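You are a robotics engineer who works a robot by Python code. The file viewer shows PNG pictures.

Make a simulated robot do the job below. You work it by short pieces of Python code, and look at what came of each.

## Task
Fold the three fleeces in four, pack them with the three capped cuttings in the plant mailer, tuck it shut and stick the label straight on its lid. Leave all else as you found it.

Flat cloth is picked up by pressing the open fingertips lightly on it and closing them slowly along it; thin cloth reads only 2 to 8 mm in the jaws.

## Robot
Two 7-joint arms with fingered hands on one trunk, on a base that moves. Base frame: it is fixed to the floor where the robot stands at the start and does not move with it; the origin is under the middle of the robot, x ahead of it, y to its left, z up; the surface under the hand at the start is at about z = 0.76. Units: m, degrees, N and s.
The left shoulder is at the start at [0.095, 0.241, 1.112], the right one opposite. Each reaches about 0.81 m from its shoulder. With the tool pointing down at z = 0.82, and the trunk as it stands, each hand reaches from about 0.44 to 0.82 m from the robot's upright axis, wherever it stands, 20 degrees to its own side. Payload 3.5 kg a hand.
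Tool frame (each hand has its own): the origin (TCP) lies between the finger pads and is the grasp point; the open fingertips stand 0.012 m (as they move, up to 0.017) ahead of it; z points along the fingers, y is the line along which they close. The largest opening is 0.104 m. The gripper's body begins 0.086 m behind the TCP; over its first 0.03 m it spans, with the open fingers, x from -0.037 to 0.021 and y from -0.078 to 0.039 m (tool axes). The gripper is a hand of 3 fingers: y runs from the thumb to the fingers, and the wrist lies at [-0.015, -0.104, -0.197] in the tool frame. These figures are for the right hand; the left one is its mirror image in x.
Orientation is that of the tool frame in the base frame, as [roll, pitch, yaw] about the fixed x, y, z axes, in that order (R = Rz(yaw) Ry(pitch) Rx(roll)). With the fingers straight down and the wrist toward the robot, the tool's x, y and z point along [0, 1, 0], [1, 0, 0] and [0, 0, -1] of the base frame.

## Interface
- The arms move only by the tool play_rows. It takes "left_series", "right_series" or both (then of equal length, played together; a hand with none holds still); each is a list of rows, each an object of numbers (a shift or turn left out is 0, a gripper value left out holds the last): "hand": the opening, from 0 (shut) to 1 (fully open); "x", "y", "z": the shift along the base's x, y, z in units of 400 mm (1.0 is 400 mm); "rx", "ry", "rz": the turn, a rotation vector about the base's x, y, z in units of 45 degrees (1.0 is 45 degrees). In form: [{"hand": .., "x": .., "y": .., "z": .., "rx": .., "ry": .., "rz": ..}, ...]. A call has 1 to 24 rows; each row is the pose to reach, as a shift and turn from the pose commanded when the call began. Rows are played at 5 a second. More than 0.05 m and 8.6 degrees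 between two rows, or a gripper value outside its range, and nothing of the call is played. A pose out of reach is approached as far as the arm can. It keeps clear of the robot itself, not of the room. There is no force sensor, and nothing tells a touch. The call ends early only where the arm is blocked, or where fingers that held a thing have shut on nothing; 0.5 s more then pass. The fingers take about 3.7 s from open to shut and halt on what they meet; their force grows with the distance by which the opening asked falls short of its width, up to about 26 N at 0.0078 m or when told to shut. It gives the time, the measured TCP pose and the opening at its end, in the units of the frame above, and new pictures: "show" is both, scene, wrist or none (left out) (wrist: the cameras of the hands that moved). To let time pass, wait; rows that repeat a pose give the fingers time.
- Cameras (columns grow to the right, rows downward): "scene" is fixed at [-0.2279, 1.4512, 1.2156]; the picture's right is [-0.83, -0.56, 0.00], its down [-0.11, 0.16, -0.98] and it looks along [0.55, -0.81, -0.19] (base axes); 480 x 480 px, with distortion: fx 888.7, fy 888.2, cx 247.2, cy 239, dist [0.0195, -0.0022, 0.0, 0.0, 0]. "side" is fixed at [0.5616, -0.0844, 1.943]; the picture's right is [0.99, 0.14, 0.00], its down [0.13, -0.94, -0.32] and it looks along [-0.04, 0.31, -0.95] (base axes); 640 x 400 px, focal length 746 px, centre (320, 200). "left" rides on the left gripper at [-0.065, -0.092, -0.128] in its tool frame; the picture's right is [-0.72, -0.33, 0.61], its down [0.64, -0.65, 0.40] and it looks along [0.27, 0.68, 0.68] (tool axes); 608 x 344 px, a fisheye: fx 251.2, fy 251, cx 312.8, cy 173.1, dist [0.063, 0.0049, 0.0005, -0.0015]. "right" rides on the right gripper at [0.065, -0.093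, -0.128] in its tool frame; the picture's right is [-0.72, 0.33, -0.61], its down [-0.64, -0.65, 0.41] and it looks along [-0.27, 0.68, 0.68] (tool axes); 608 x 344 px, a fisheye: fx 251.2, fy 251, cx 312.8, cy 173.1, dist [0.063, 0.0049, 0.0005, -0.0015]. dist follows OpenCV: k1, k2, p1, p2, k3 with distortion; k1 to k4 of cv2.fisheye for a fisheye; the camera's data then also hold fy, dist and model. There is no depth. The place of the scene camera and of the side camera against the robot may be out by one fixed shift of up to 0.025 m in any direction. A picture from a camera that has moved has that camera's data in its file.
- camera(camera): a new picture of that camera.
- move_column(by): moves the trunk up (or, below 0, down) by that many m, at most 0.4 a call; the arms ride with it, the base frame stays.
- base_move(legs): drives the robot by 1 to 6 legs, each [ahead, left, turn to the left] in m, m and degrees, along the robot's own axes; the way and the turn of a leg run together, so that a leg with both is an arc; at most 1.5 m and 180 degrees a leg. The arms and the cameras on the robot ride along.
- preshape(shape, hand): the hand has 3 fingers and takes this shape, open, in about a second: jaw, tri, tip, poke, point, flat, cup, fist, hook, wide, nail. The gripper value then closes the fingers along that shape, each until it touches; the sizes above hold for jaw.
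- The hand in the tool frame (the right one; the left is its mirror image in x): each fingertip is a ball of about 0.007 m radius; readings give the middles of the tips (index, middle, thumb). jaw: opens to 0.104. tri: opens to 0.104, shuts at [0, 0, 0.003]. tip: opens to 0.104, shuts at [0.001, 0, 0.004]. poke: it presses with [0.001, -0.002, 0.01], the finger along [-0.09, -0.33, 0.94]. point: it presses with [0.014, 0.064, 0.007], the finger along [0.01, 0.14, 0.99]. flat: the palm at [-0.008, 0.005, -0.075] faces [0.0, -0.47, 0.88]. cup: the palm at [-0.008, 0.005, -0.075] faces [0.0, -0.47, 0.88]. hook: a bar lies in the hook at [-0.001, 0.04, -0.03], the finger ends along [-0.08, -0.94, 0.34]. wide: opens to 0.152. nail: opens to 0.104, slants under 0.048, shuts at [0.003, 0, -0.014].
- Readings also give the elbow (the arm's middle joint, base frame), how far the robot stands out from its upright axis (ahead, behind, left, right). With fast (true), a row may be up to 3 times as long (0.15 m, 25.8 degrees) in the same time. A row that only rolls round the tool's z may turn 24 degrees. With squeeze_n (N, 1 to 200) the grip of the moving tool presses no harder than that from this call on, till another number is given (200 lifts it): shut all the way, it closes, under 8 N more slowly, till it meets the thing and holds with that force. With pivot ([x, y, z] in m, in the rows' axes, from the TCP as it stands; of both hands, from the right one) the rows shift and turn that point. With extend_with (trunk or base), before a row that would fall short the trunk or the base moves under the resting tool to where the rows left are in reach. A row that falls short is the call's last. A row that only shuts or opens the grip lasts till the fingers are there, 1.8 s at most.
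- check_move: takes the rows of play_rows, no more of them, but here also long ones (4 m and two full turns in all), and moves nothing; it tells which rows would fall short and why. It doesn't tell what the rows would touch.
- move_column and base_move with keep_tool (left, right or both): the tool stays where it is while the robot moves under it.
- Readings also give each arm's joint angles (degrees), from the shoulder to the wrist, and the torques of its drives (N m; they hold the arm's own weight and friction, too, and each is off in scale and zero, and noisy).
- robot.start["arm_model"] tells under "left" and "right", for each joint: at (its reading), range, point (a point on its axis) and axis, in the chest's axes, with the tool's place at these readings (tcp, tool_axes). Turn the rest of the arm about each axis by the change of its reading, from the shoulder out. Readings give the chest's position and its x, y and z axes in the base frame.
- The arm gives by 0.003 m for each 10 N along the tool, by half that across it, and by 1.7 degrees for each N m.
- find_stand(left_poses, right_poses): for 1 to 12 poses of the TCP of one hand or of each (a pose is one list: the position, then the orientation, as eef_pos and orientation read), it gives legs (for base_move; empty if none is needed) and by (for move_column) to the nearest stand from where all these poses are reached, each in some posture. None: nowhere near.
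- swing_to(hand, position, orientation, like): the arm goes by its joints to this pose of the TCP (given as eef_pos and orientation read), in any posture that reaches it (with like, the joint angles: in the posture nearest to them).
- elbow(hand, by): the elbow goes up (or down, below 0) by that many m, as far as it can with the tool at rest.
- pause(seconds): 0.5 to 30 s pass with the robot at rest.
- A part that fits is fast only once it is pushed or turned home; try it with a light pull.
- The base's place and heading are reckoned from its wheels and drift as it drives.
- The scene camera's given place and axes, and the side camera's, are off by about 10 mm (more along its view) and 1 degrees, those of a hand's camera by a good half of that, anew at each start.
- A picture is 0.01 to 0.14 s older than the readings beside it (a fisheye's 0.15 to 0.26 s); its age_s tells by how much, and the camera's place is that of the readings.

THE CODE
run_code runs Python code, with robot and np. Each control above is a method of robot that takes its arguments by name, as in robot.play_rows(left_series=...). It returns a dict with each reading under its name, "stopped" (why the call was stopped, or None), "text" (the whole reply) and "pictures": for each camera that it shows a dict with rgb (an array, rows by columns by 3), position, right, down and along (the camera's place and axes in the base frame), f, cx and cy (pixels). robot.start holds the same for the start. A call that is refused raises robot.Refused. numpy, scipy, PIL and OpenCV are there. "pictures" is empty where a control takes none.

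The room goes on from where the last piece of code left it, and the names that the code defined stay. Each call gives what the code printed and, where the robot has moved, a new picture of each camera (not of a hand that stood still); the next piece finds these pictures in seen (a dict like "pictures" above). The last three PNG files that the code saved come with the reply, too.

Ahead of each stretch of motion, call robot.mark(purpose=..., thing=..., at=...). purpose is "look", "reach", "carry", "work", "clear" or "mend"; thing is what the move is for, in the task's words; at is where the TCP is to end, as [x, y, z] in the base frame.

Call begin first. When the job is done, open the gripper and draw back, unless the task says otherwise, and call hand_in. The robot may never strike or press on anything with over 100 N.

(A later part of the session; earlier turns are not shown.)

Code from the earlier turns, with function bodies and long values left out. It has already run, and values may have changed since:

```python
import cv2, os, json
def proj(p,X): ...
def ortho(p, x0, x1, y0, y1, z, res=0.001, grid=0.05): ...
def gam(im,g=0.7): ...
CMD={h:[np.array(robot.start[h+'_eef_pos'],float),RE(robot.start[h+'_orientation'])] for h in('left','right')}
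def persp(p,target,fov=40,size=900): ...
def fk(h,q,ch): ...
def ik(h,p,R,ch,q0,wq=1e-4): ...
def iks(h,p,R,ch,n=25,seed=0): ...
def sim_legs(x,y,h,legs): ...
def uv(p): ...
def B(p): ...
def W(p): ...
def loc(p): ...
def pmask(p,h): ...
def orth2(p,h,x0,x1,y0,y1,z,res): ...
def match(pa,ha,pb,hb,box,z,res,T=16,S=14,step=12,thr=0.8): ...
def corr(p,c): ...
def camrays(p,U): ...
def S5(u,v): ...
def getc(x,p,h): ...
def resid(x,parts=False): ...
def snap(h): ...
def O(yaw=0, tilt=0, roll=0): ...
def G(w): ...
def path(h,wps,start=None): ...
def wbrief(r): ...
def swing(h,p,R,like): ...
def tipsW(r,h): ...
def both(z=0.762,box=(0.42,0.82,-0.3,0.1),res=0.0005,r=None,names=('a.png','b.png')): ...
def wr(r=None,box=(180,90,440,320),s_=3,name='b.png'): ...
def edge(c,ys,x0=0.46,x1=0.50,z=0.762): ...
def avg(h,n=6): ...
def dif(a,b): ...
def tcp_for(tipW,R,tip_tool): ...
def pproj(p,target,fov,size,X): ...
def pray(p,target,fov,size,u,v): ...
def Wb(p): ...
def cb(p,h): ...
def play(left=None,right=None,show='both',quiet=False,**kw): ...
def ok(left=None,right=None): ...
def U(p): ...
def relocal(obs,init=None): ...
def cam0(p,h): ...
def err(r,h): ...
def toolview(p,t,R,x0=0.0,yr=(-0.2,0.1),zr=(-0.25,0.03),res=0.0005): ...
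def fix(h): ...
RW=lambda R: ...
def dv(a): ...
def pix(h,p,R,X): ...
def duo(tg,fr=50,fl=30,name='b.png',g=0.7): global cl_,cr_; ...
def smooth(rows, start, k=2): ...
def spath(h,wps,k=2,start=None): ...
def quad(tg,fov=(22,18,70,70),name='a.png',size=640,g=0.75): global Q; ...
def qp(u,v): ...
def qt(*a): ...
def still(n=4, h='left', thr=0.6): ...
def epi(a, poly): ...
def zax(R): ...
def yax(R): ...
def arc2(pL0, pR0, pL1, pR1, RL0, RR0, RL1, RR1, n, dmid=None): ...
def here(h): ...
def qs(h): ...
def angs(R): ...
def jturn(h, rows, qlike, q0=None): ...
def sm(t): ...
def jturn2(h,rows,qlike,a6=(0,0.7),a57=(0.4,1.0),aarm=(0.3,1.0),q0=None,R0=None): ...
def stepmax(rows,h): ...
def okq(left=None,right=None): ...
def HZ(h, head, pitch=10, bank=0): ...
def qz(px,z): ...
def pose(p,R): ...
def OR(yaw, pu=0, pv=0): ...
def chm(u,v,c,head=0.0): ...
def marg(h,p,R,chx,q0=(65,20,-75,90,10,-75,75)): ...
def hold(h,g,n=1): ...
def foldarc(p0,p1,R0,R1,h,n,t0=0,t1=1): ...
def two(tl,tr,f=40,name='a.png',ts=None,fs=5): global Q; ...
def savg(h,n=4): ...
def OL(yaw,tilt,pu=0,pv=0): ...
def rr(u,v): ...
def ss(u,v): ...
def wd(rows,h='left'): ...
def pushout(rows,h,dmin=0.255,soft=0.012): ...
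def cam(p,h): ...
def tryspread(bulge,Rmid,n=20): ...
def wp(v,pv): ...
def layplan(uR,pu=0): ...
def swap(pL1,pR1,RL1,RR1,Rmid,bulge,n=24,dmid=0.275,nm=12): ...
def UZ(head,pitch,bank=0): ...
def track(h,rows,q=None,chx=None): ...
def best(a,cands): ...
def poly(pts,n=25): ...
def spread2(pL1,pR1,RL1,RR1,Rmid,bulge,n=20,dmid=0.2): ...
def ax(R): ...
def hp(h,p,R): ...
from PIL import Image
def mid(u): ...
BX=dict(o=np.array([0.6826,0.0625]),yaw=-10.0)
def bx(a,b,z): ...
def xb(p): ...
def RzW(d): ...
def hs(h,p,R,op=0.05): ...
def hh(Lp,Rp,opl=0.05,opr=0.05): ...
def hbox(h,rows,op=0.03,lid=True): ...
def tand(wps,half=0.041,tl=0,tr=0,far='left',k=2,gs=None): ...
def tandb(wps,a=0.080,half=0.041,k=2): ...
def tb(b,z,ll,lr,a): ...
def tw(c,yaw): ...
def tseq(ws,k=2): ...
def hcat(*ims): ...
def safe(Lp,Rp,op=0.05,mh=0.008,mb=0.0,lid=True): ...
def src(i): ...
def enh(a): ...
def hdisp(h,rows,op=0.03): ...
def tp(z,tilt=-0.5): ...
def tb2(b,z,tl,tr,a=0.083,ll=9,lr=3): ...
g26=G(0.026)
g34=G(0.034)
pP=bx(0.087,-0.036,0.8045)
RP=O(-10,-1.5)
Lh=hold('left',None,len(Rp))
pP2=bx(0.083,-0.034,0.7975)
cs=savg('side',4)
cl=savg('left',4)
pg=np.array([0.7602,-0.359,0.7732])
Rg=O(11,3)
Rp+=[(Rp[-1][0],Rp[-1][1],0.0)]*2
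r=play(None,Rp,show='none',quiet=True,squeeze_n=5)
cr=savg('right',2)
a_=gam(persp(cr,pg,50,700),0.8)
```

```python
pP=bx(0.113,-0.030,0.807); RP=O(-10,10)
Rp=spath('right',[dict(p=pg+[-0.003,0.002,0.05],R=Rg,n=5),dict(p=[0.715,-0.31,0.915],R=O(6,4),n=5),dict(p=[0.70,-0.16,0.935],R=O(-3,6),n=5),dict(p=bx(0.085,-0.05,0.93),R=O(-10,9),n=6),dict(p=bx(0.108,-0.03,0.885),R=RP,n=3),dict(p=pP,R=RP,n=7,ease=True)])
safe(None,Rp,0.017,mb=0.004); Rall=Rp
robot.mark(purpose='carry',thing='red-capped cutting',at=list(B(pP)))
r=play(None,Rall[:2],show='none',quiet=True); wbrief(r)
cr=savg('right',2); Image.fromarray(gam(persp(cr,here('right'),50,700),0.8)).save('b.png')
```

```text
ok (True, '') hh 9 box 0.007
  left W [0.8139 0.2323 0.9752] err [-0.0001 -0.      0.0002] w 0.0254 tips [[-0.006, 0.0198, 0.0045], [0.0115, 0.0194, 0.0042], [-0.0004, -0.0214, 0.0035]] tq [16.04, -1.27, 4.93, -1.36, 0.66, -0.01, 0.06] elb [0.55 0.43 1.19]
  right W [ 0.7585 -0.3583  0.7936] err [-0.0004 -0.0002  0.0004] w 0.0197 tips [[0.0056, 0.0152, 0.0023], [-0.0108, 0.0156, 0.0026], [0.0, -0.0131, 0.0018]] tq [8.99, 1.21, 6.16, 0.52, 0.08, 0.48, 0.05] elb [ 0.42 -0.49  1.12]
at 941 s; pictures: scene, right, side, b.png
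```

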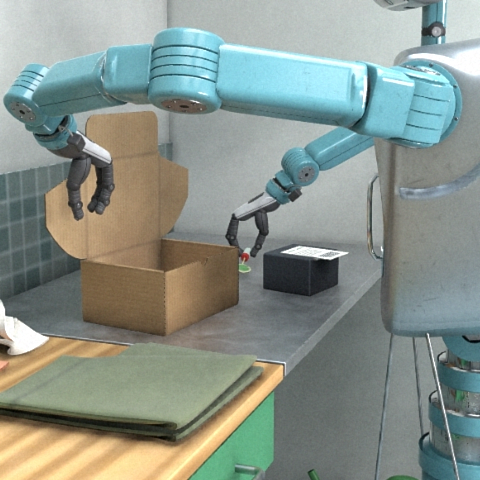

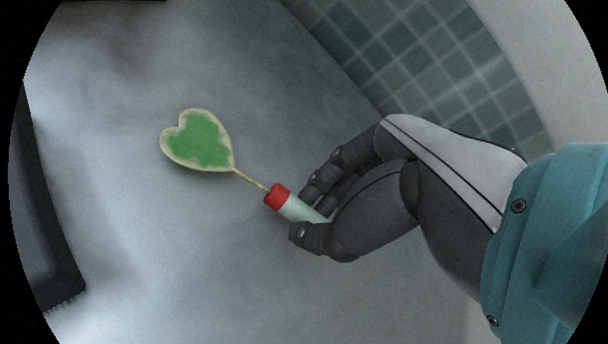

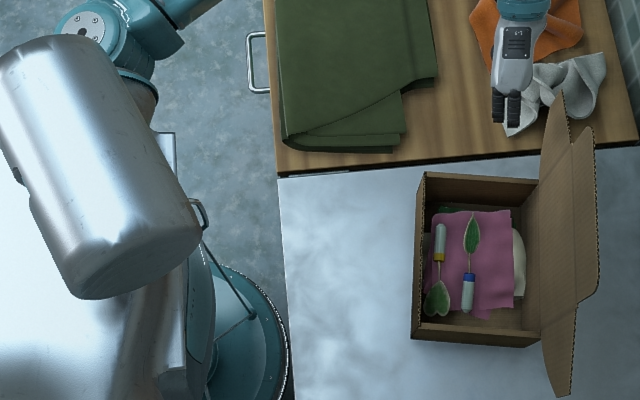

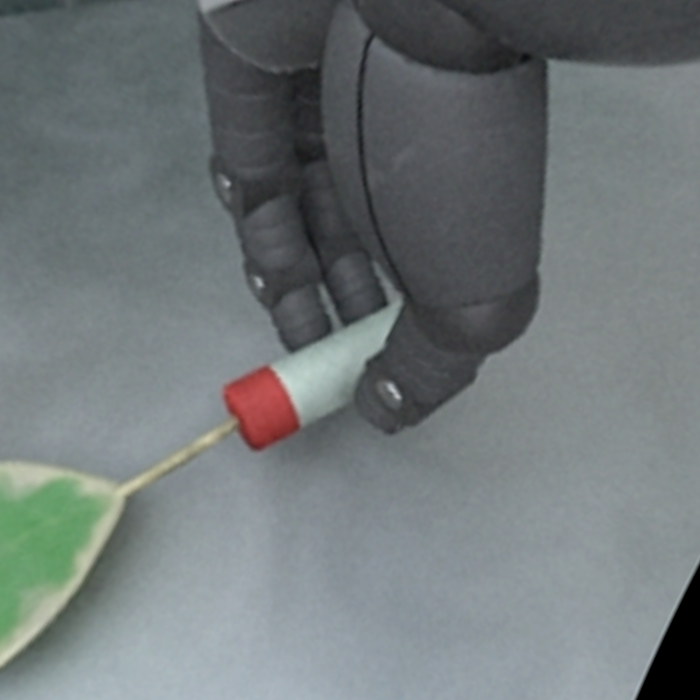

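```python
r=play(None,Rall[2:],show='none',quiet=True); wbrief(r)
quad(bx(0.08,0.0,0.80),fov=(12,12,40,80),g=0.65,size=700)
```

```text
left W [0.8139 0.2324 0.9753] err [-0.0001  0.0001  0.0003] w 0.0254 tips [[-0.006, 0.0198, 0.0045], [0.0115, 0.0194, 0.0042], [-0.0004, -0.0214, 0.0035]] tq [15.89, -1.33, 4.99, -1.34, 0.68, -0.01, 0.04] elb [0.55 0.43 1.19]
  right W [0.7881 0.0135 0.8075] err [-0.0006 -0.      0.0005] w 0.0166 tips [[0.0057, 0.014, 0.003], [-0.0109, 0.0152, 0.0024], [0.0, -0.0131, 0.0018]] tq [12.31, -0.54, 5.35, 1.35, -0.56, -0.17, 0.11] elb [ 0.6  -0.24  1.07]
at 947 s; pictures: scene, right, side, a.png
```

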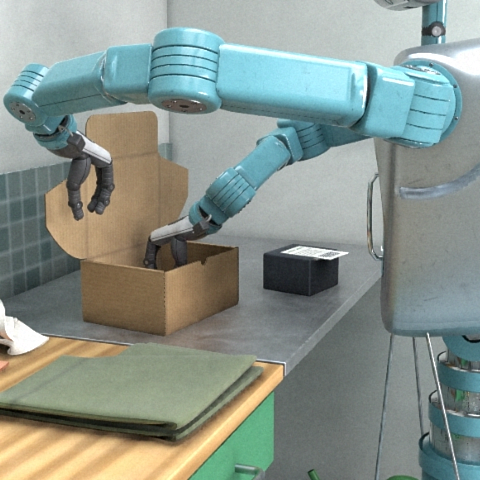

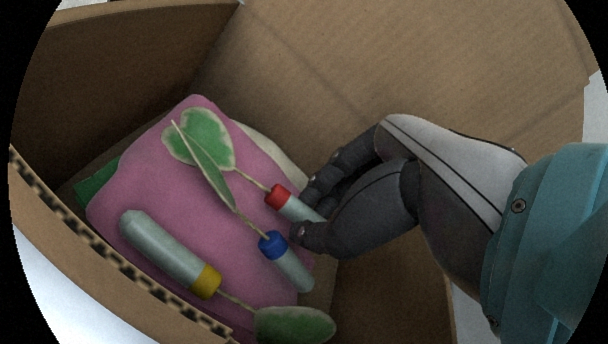

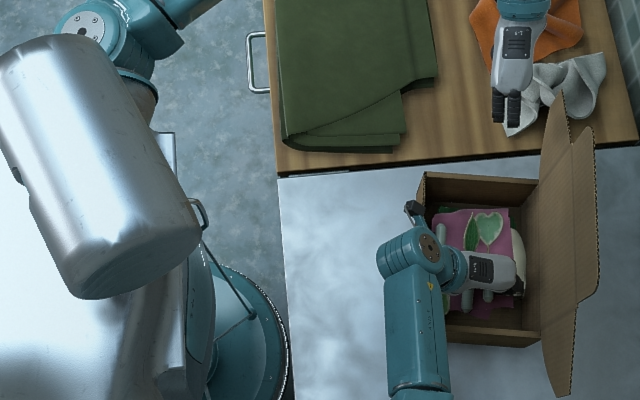

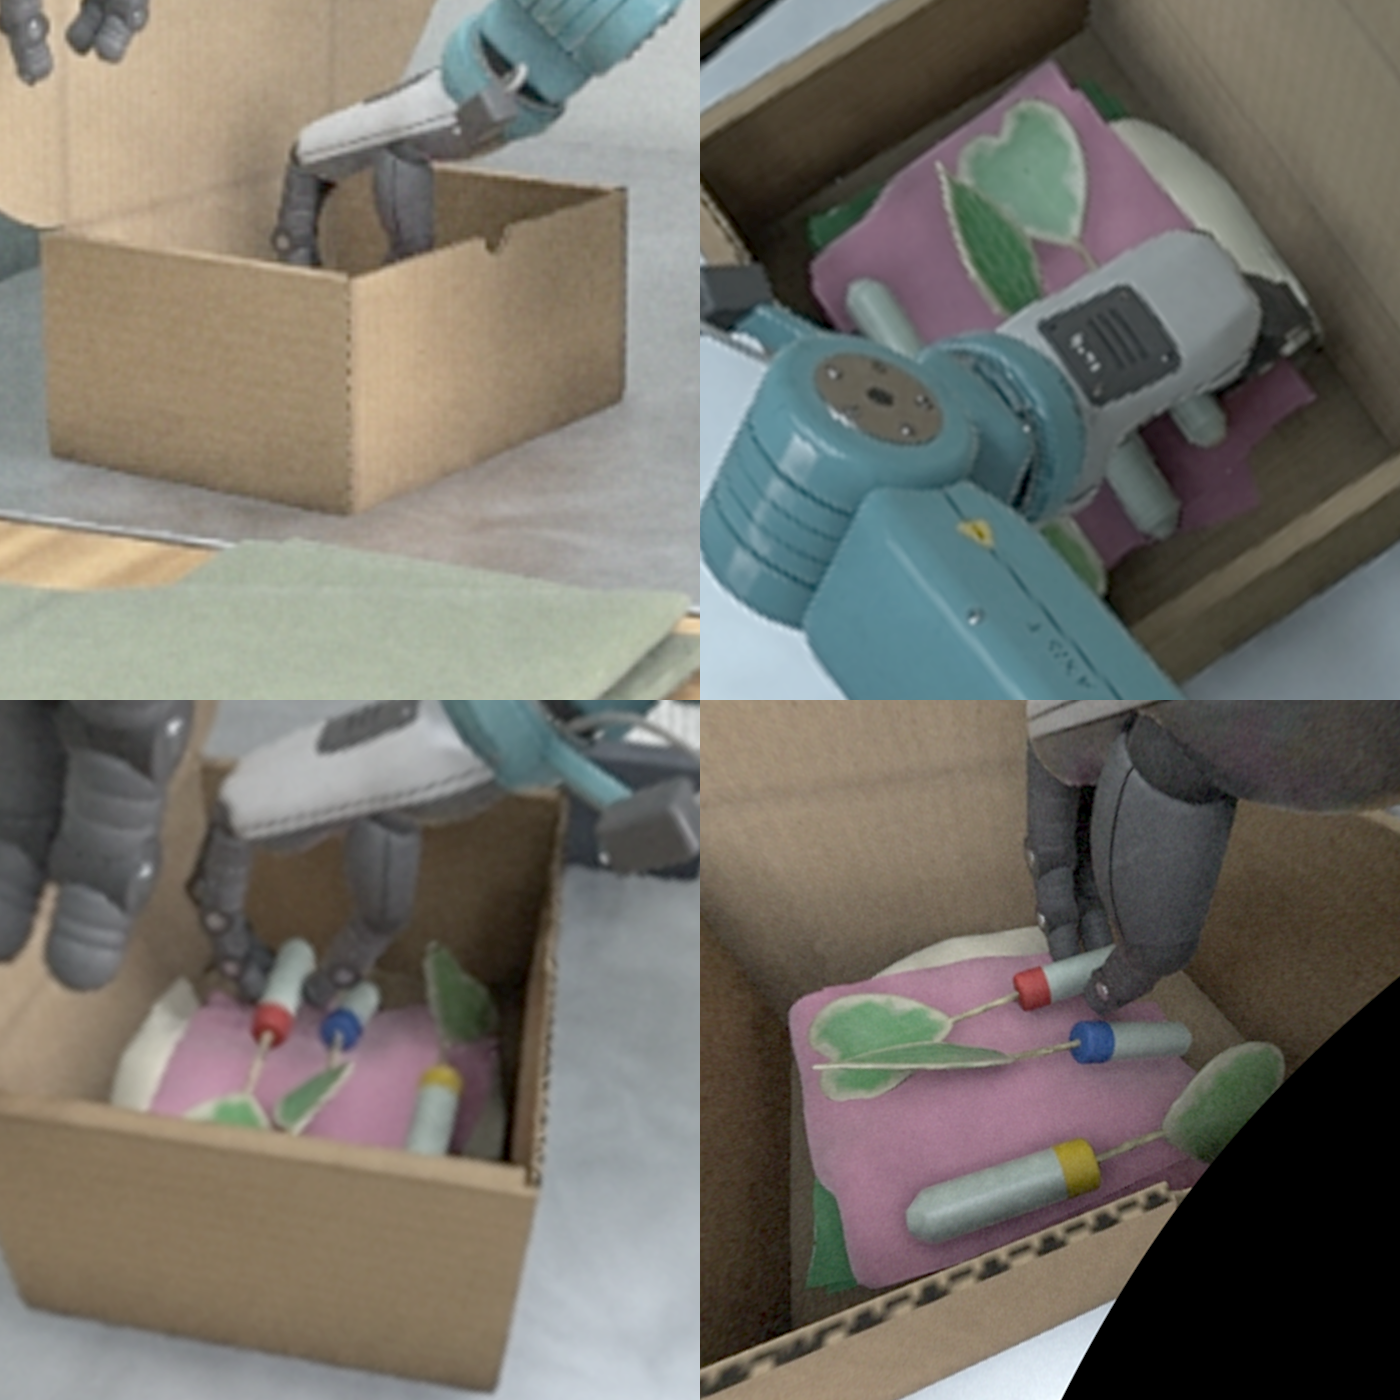

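```python
pP2=bx(0.114,-0.030,0.7995); g25=G(0.025)
Rp=path('right',[dict(p=pP2,R=O(-10,9),n=2),dict(p=bx(0.1145,-0.030,0.80),n=4,g0=G(0.014),g1=g25,ease=False)])
Rp+=spath('right',[dict(p=bx(0.110,-0.03,0.85),R=O(-10,10),n=4,g0=g25,g1=g25),dict(p=bx(0.085,-0.05,0.92),R=O(-10,12),n=4,ease=True)],start=Rp[-1],k=1)
print(hbox('right',Rp,0.025))
safe(None,Rp,0.025,mb=0.001)
robot.mark(purpose='clear',thing='red-capped cutting',at=list(Rp[-1][0]))
r=play(None,Rp,show='none',quiet=True); wbrief(r)
quad(bx(0.07,0.0,0.80),fov=(22,12,40,70),g=0.65,size=700)
```

```text
[0.005 0.004 0.004 0.003 0.003 0.003 0.004 0.005 0.005 0.007 0.012 0.02
 0.027 0.033]
ok (True, '') hh 9 box 0.003
  left W [0.8139 0.2324 0.9751] err [-0.0001  0.0001  0.0001] w 0.0254 tips [[-0.006, 0.0198, 0.0045], [0.0115, 0.0194, 0.0042], [-0.0004, -0.0214, 0.0035]] tq [16.47, -1.21, 4.93, -1.24, 0.67, -0.02, 0.08] elb [0.55 0.43 1.19]
  right W [ 0.7576 -0.0014  0.9206] err [-0.0001  0.0001  0.0006] w 0.0241 tips [[0.0064, 0.0199, 0.0039], [-0.0107, 0.0201, 0.0038], [0.0001, -0.0214, 0.0031]] tq [11.85, -1.18, 5.86, 0.04, -0.51, -0.24, -0.04] elb [ 0.6  -0.27  1.13]
at 951 s; pictures: scene, right, side, a.png
```

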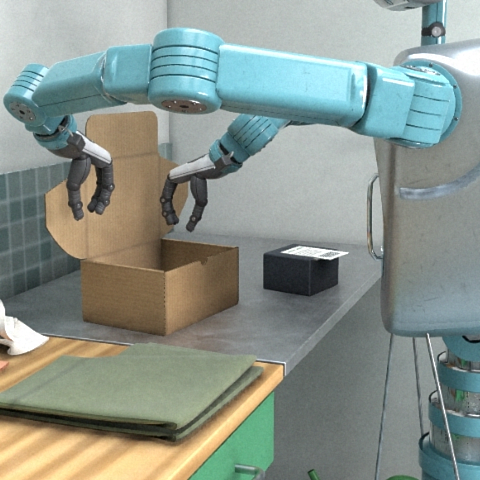

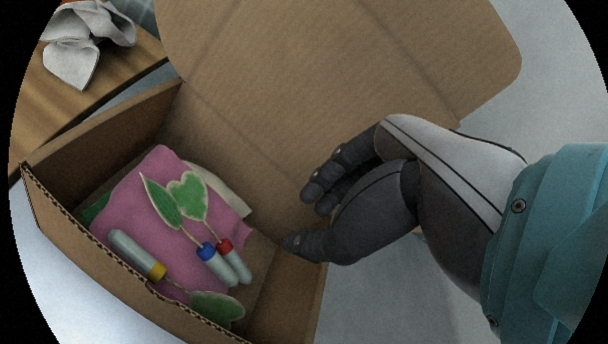

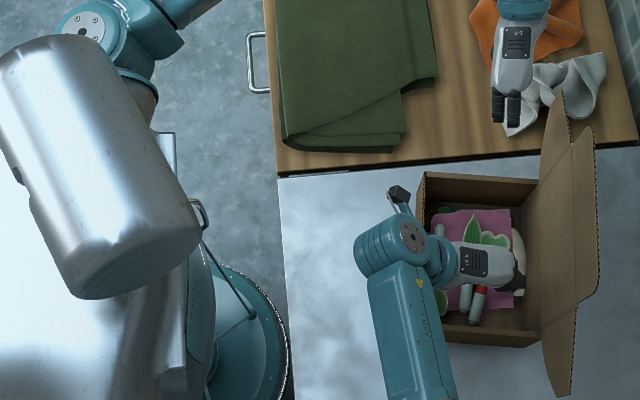

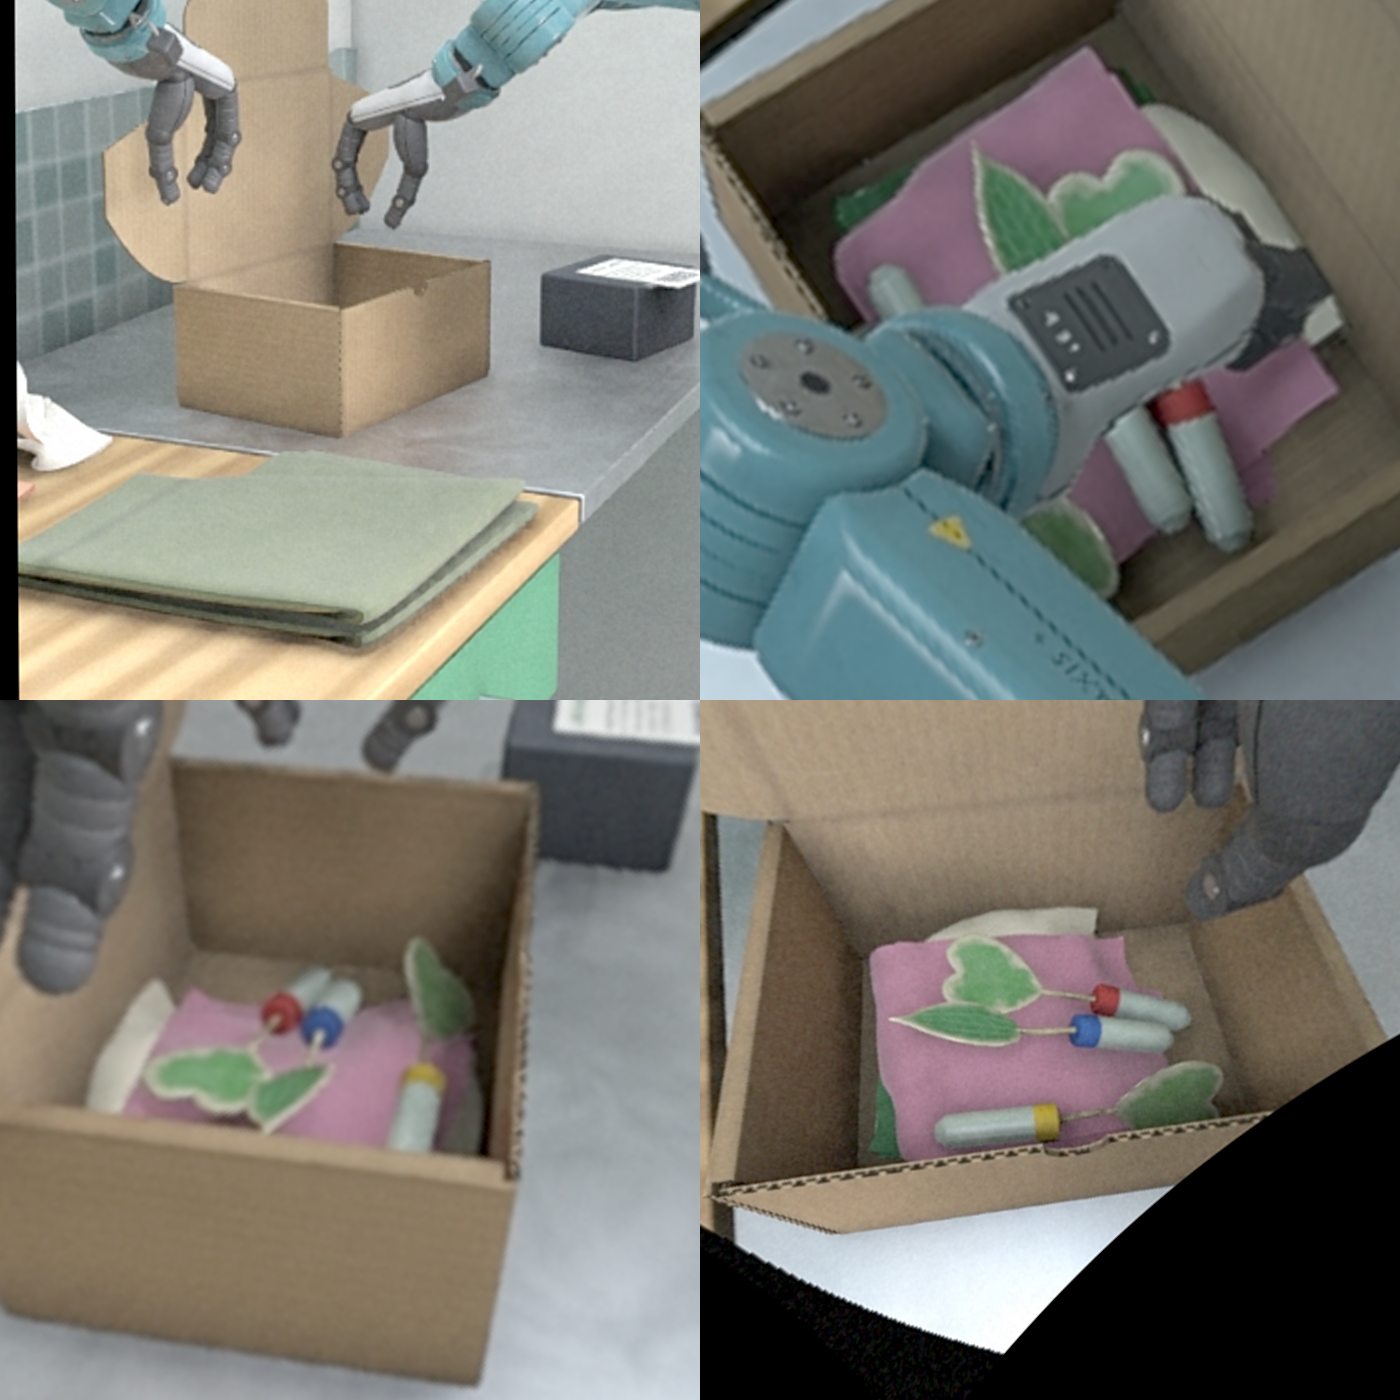

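```python
for n,px in dict(redend=((1230,545),(1190,1018)),blueend=((1177,527),(1172,1040)),ycap=((425,1078),(1047,1122)),yleafTop=((415,938),(1212,1063)),yend=((875,272),(937,1132)),bluetip=((976,143),(890,1018),(266,1131))).items():
    p,e=qt(*px); print(n,xb(p).round(3),e)
print('yleaf low',xb(qz((472,1012),0.79)).round(3),xb(qz((472,1012),0.80)).round(3))
cc=savg('scene',6); cs=savg('side',6)
quad(bx(0.17,0,0.98),fov=(15,24,80,100),g=0.8,size=800)
```

```text
redend [ 0.091 -0.089  0.772] [0.0009, 0.0009]
blueend [ 0.078 -0.074  0.774] [0.0005, 0.0005]
ycap [0.035 0.006 0.793] [0.0018, 0.0018]
yleafTop [ 0.051 -0.082  0.802] [0.0011, 0.0011]
yend [0.033 0.059 0.801] [0.0012, 0.0012]
bluetip [0.086 0.074 0.825] [0.0018, 0.0012, 0.0015]
yleaf low [ 0.02  -0.045  0.79 ] [ 0.02  -0.033  0.8  ]
at 951 s; pictures: a.png
```

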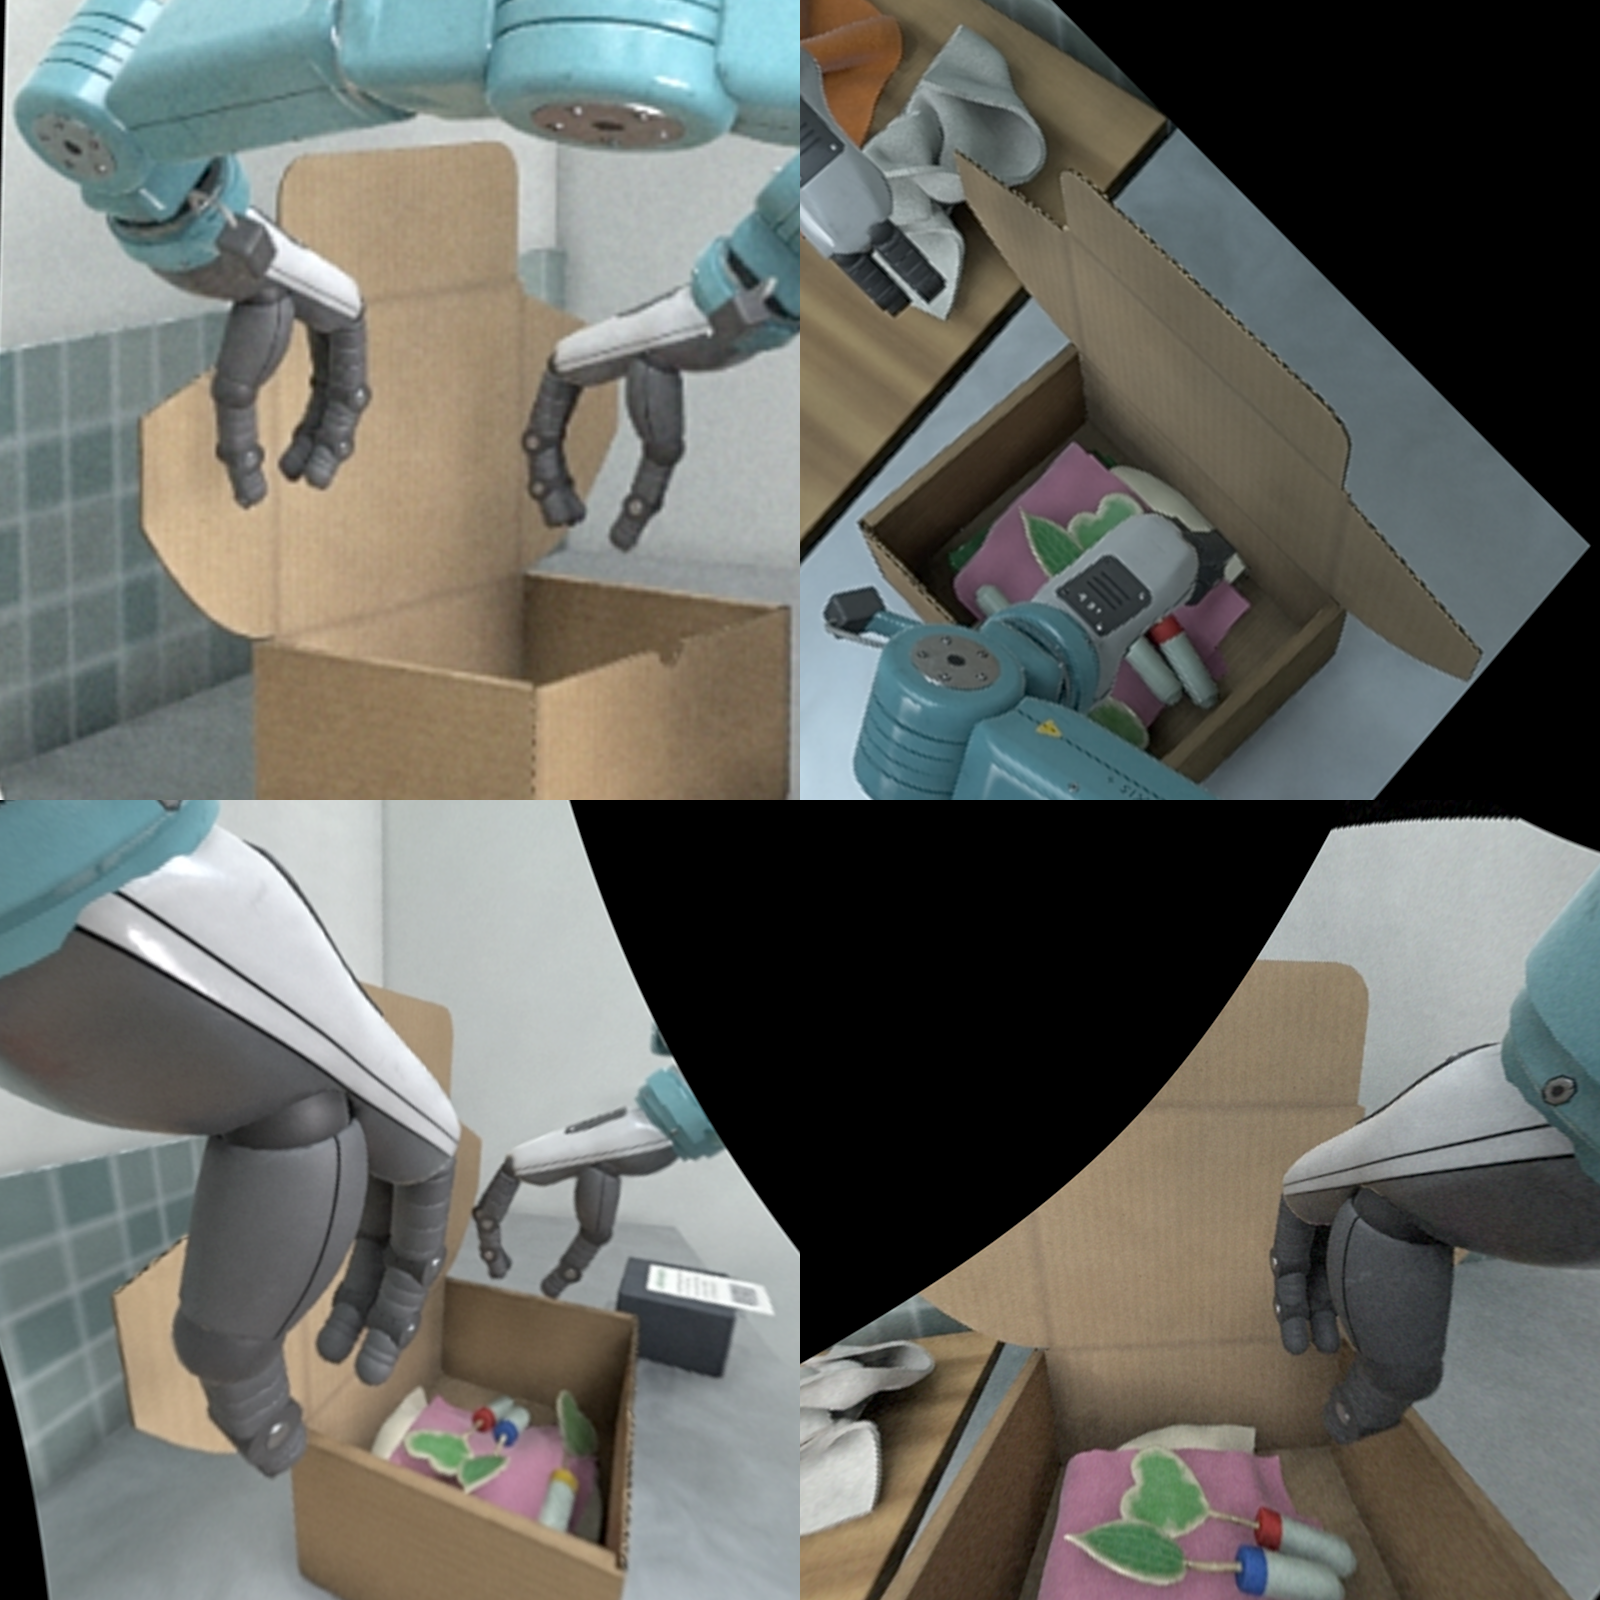

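```python
def plane(c,O_,e1,e2,r1,r2,res=0.0005,grid=0.02):
    s=np.arange(r1[0],r1[1],res*np.sign(r1[1]-r1[0])); t=np.arange(r2[0],r2[1],res*np.sign(r2[1]-r2[0]))
    X=np.array(O_)+s[None,:,None]*np.array(e1)+t[:,None,None]*np.array(e2)
    uv=proj(c,X).astype(np.float32); im=np.ascontiguousarray(cv2.remap(c['rgb'],uv[...,0],uv[...,1],cv2.INTER_CUBIC)); ov=im.copy()
    for x in np.arange(np.ceil(min(r1)/grid)*grid,max(r1),grid):
        k=int(round(abs(x-r1[0])/res)); cv2.line(ov,(k,0),(k,im.shape[0]),(255,255,0),1)
        for I in (im,ov): cv2.putText(I,'%d'%round(x*1000),(k+1,12),0,0.4,(255,0,0),1)
    for y in np.arange(np.ceil(min(r2)/grid)*grid,max(r2),grid):
        k=int(round(abs(y-r2[0])/res)); cv2.line(ov,(0,k),(im.shape[1],k),(255,255,0),1)
        for I in (im,ov): cv2.putText(I,'%d'%round(y*1000),(1,k-2),0,0.4,(255,0,0),1)
    return cv2.addWeighted(im,0.75,ov,0.25,0)
for n,px in dict(Ltop=((141,418),(957,152),(112,1299)),Llow=((141,524),(965,200),(131,1425)),Lshoulder=((1064,230),(278,310)),Rshoulder=((522,293),(1350,492),(1364,1105)),hingeL=((272,640),(1078,345),(1047,1350)),hingeR=((525,573),(1335,598)),FL=((533,685),(862,523)),FRt=((790,606),(637,1318))).items():
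    p,e=qt(*px); print(n,xb(p).round(4),e)
ea=np.array(bx(1,0,0))-np.array(bx(0,0,0)); eb=np.array(bx(0,1,0))-np.array(bx(0,0,0)); ez=np.array([0,0,1.])
cr=savg('right',4)
Image.fromarray(np.hstack([plane(c,bx(0.172,0,0),eb,ez,(0.22,-0.22),(1.14,0.82)) for c in (cc,cr)])).save('a.png')
```

```text
Ltop [0.1724 0.2062 0.9951] [0.0042, 0.0011, 0.0048]
Llow [0.1719 0.2067 0.9429] [0.0035, 0.0027, 0.0061]
Lshoulder [0.168  0.1041 1.0381] [0.0012, 0.0012]
Rshoulder [ 0.1708 -0.1078  1.0348] [0.0071, 0.0025, 0.0058]
hingeL [0.171  0.1107 0.8697] [0.004, 0.0039, 0.0009]
hingeR [ 0.1708 -0.1143  0.8678] [0.0021, 0.0021]
FL [-0.0002  0.1158  0.8705] [0.0008, 0.0008]
FRt [ 0.0014 -0.124   0.8661] [0.0026, 0.0026]
at 951 s; pictures: a.png
```

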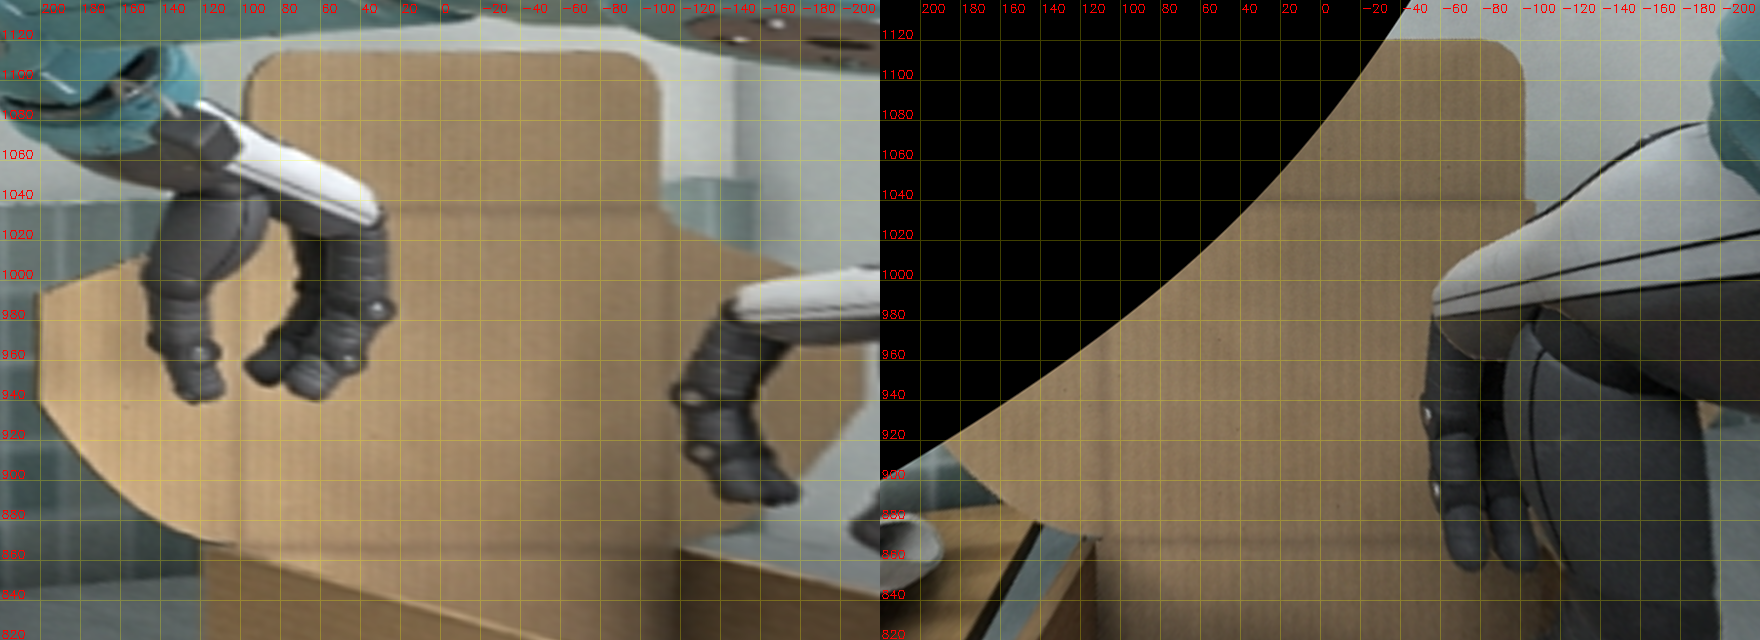

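```python
HA,HZ0,HB,LL,TF=0.171,0.869,0.105,0.167,0.078
def lidpt(r_,w,b,de):
    t=np.radians(de); return np.array([HA-r_*np.sin(t)-w*np.cos(t),b,HZ0+r_*np.cos(t)-w*np.sin(t)])
def panels(de,phl,phr,th,step=0.004):
    out={}
    rr,bb=np.meshgrid(np.arange(0,LL+1e-6,step),np.arange(-HB,HB+1e-6,step)); out['lid']=lidpt(rr.ravel(),0*rr.ravel(),bb.ravel(),de).T
    ss,bb=np.meshgrid(np.arange(0,TF+0.002,step),np.arange(-0.101,0.102,step)); t=np.radians(th); out['tuck']=lidpt(LL+ss.ravel()*np.cos(t),ss.ravel()*np.sin(t),bb.ravel(),de).T
    ww,rr=np.meshgrid(np.arange(0,0.1001,step),np.arange(0,0.165,step)); ww,rr=ww.ravel(),rr.ravel()
    m=(rr>=np.interp(ww,[0,.02,.04,.06,.08,.1],[0,.004,.014,.028,.047,.072]))&(rr<=0.163-0.38*ww); ww,rr=ww[m],rr[m]
    for k,s,ph in(('dl',1,phl),('dr',-1,phr)):
        t=np.radians(ph); out[k]=lidpt(rr,ww*np.sin(t),s*(HB+ww*np.cos(t)),de).T
    return out
from scipy.spatial import cKDTree
def hpan(h,row,op,st):
    P,rad=hs(h,W(row[0]),row[1],op); Pb=np.array([xb(q) for q in P]); o={}
    for k,X in panels(*st).items():
        d=cKDTree(X).query(Pb)[0]-rad-0.0015; o[k]=(round(float(d.min()),3),int(d.argmin()))
    return o
def fork(h,T,F,z,lean,tilt=0):
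    s=1 if h=='left' else -1; T=np.array([T[0],s*T[1]]); F=np.array([F[0],s*F[1]]); d=F-T; op=np.linalg.norm(d)-0.015
    psi=np.degrees(np.arctan2(d[1],d[0])); R_=RzW(BX['yaw']+psi+90*s)*OL(-90*s,tilt,lean,0)
    return dict(p=tcp_for(bx(T[0],T[1],z),R_,np.array([0,-0.008-op/2,0.003])),R=R_),op
def flapT(ph,w,off=0.0095): t=np.radians(ph); return (HA-w*np.sin(t)+off*np.cos(t),HB+w*np.cos(t)+off*np.sin(t))
KF=[((0.197,0.180),(0.146,0.101),1.032,30,0),((0.197,0.180),(0.146,0.101),0.985,30,0),(flapT(25,0.074,0.017),(0.135,0.096),0.984,30,25),(flapT(50,0.07,0.013),(0.124,0.092),0.984,28,50),(flapT(75,0.066),(0.114,0.088),0.984,26,75),(flapT(96,0.062,0.0085),(0.109,0.086),0.984,25,96)]
for h in('left','right'):
    q=qs(h); rows=[]; st=CMD[h]
    for T,F,z,lean,ph in KF:
        w,op=fork(h,T,F,z,lean); x=path(h,[dict(**w,n=10)],start=st); st=x[-1]; rows+=x
        t=track(h,rows)[-1]
        print(h,ph,round(op,3),np.round(t[0]),round(t[1],4),wd(x[-1:],h),hpan(h,x[-1],op,(0,ph,ph,0)))
```

```text
left 0 0.079 [ 108.    9. -105.   11.  -29.   98.   44.] 0.0034 [0.588] {'lid': (0.007, 1), 'tuck': (0.007, 1), 'dl': (0.011, 1), 'dr': (0.186, 4)}
left 0 0.079 [ 103.    9. -104.   11.  -31.   96.   41.] 0.0012 [0.584] {'lid': (0.007, 1), 'tuck': (0.023, 6), 'dl': (0.01, 1), 'dr': (0.184, 4)}
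left 25 0.071 [ 102.    5. -109.    2.  -25.   96.   53.] 0.0453 [0.513] {'lid': (0.017, 1), 'tuck': (0.031, 6), 'dl': (0.003, 11), 'dr': (0.179, 6)}
left 50 0.053 [ 103.    3. -123.    2.  -14.   94.   66.] 0.0742 [0.47] {'lid': (0.027, 1), 'tuck': (0.037, 6), 'dl': (0.003, 2), 'dr': (0.172, 6)}
left 75 0.028 [ 104.    0. -137.    2.   -3.   93.   76.] 0.0901 [0.446] {'lid': (0.035, 4), 'tuck': (0.043, 6), 'dl': (-0.001, 2), 'dr': (0.164, 6)}
left 96 0.006 [ 104.   -1. -145.    2.    6.   94.   74.] 0.0859 [0.452] {'lid': (0.041, 4), 'tuck': (0.049, 6), 'dl': (-0.002, 2), 'dr': (0.139, 5)}
right 0 0.079 [106.  40. -87.  77. 125. -63. -90.] 0.0 [0.488] {'lid': (0.008, 1), 'tuck': (0.007, 1), 'dl': (0.186, 4), 'dr': (0.011, 1)}
right 0 0.079 [101.  40. -88.  79. 123. -59. -93.] 0.0 [0.485] {'lid': (0.007, 1), 'tuck': (0.023, 6), 'dl': (0.184, 4), 'dr': (0.01, 1)}
right 25 0.071 [109.  46. -99. 100. 103. -41. -54.] 0.0 [0.418] {'lid': (0.017, 1), 'tuck': (0.031, 6), 'dl': (0.179, 6), 'dr': (0.003, 11)}
right 50 0.053 [ 114.   44. -104.  108.   84.  -40.  -21.] 0.0 [0.388] {'lid': (0.027, 1), 'tuck': (0.037, 6), 'dl': (0.172, 6), 'dr': (0.003, 2)}
right 75 0.028 [ 114.   41. -104.  110.   74.  -43.   -3.] 0.0 [0.379] {'lid': (0.035, 4), 'tuck': (0.043, 6), 'dl': (0.164, 6), 'dr': (-0.001, 2)}
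right 96 0.006 [ 114.   39. -103.  108.   80.  -42.  -10.] 0.0 [0.388] {'lid': (0.041, 4), 'tuck': (0.049, 6), 'dl': (0.139, 5), 'dr': (-0.002, 2)}
at 951 s; pictures: none, as the robot has not moved
```

```python
for T,F,lean,tilt in (((0.197,0.180),(0.148,0.098),38,0),((0.198,0.182),(0.148,0.098),42,0),((0.197,0.18),(0.148,0.096),36,-8),((0.197,0.18),(0.148,0.096),36,8)):
    for z in (1.03,0.987):
        w,op=fork('left',T,F,z,lean,tilt); x=path('left',[dict(**w,n=10)]); t=track('left',x)[-1]
        print(T,lean,tilt,z,round(op,3),np.round(t[0]),round(t[1],4),wd(x[-1:]),hpan('left',x[-1],op,(0,0,0,0)))
```

```text
(0.197, 0.18) 38 0 1.03 0.081 [ 109.   24. -102.   39.  -28.   81.   46.] 0.0 [0.565] {'lid': (0.006, 1), 'tuck': (0.006, 1), 'dl': (0.011, 1), 'dr': (0.185, 4)}
(0.197, 0.18) 38 0 0.987 0.081 [ 105.   25. -102.   41.  -29.   77.   43.] 0.0 [0.563] {'lid': (0.006, 1), 'tuck': (0.024, 4), 'dl': (0.008, 11), 'dr': (0.183, 4)}
(0.198, 0.182) 42 0 1.03 0.083 [ 108.   28. -101.   45.  -28.   76.   44.] 0.0 [0.557] {'lid': (0.006, 1), 'tuck': (0.006, 1), 'dl': (0.011, 1), 'dr': (0.186, 4)}
(0.198, 0.182) 42 0 0.987 0.083 [ 104.   28. -101.   46.  -28.   73.   41.] 0.0 [0.556] {'lid': (0.006, 1), 'tuck': (0.025, 4), 'dl': (0.008, 11), 'dr': (0.184, 4)}
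(0.197, 0.18) 36 -8 1.03 0.082 [ 113.   27. -106.   52.  -34.   69.   55.] 0.0 [0.546] {'lid': (-0.002, 1), 'tuck': (0.004, 1), 'dl': (0.009, 1), 'dr': (0.175, 4)}
(0.197, 0.18) 36 -8 0.987 0.082 [ 108.   28. -106.   54.  -34.   65.   52.] 0.0 [0.543] {'lid': (-0.002, 1), 'tuck': (0.024, 6), 'dl': (0.007, 11), 'dr': (0.175, 4)}
(0.197, 0.18) 36 8 1.03 0.082 [ 105.   12. -101.   11.  -25.  100.   41.] 0.0054 [0.591] {'lid': (0.016, 1), 'tuck': (0.012, 1), 'dl': (0.02, 1), 'dr': (0.192, 4)}
(0.197, 0.18) 36 8 0.987 0.082 [ 101.   12. -101.   11.  -25.   97.   37.] 0.0043 [0.589] {'lid': (0.012, 1), 'tuck': (0.021, 4), 'dl': (0.01, 11), 'dr': (0.189, 4)}
at 951 s; pictures: none, as the robot has not moved
```

```python
def hpanrows(h,rows,ops,st):
    ops=np.broadcast_to(ops,len(rows)); return np.array([min(v[0] for v in hpan(h,x,o,st).values()) for x,o in zip(rows,ops)])
T0,F0=(0.198,0.180),(0.145,0.098)
wl1,op0=fork('left',T0,F0,1.033,38,1); wl2,_=fork('left',T0,F0,0.987,38,1); wr1,_=fork('right',T0,F0,1.033,38,1); wr2,_=fork('right',T0,F0,0.987,38,1); g0_=G(op0)
wlm,_=fork('left',(0.15,0.20),(0.11,0.11),1.035,32,1); wrm,_=fork('right',(0.135,0.165),(0.105,0.075),1.035,30,1)
Lp=hold('left',g26,6)+spath('left',[dict(**wlm,n=10,g0=g26,g1=g0_),dict(**wl1,n=5),dict(**wl2,n=5,ease=True)],k=1)
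Rp=spath('right',[dict(**wrm,n=16,g0=g25,g1=g0_),dict(**wr1,n=5),dict(**wr2,n=5,ease=True)],k=1)
print(stepmax(Lp,'left'),stepmax(Rp,'right'),wd(Lp).max(),hh(Lp,Rp,0.08,0.08).min())
print(hpanrows('left',Lp,op0,(0,0,0,0))); print(hpanrows('right',Rp,op0,(0,0,0,0))); print(hbox('right',Rp,0.05,False).min(),okq(Lp,Rp))
```

```text
(3.0, np.float64(0.011)) (6.8, np.float64(0.011)) 0.572 0.133
[0.048 0.048 0.048 0.048 0.048 0.048 0.048 0.048 0.048 0.042 0.037 0.033
 0.031 0.029 0.03  0.03  0.027 0.023 0.023 0.016 0.011 0.01  0.01  0.01
 0.01  0.01 ]
[0.018 0.016 0.015 0.014 0.014 0.015 0.017 0.019 0.022 0.025 0.029 0.033
 0.038 0.041 0.035 0.031 0.024 0.017 0.016 0.017 0.012 0.01  0.01  0.01
 0.01  0.01 ]
0.058 (True, '')
at 951 s; pictures: scene, side
```

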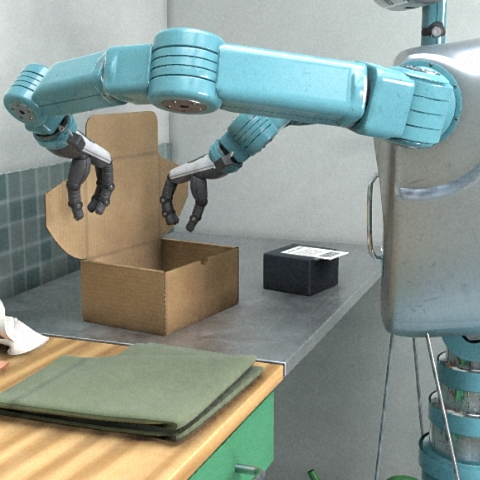

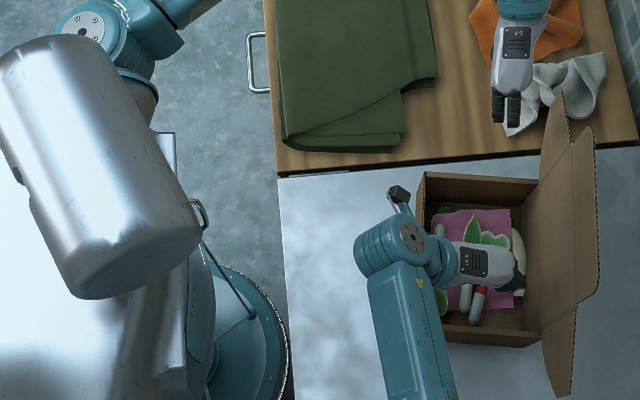

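```python
robot.mark(purpose='reach',thing='plant mailer',at=list(Rp[-1][0]))
r=play(Lp,Rp,show='none',quiet=True); wbrief(r)
print([xb(t).round(3) for t in tipsW(r,'left')],[xb(t).round(3) for t in tipsW(r,'right')])
quad(bx(0.17,0,0.98),fov=(15,24,70,70),g=0.8,size=700)
```

```text
left W [0.8734 0.1708 0.99  ] err [-0.0002 -0.0001 -0.    ] w 0.0841 tips [[-0.0059, 0.0476, 0.0042], [0.0119, 0.0489, 0.0042], [-0.0004, -0.0494, 0.0027]] tq [17.88, 0.05, 3.6, -0.29, 0.68, 0.1, 0.1] elb [0.59 0.35 1.16]
  right W [ 0.8253 -0.1047  0.99  ] err [ 0.0003  0.0001 -0.    ] w 0.0854 tips [[0.0064, 0.048, 0.0048], [-0.0118, 0.0472, 0.0041], [0.0004, -0.0504, 0.0029]] tq [12.84, -0.31, 7.0, 0.17, 0.51, 0.35, 0.09] elb [ 0.54 -0.41  1.16]
[array([0.141, 0.101, 0.984]), array([0.152, 0.092, 0.995]), array([0.197, 0.18 , 0.987])] [array([ 0.141, -0.101,  0.983]), array([ 0.153, -0.094,  0.995]), array([ 0.199, -0.181,  0.987])]
at 957 s; pictures: scene, right, left, side, a.png
```

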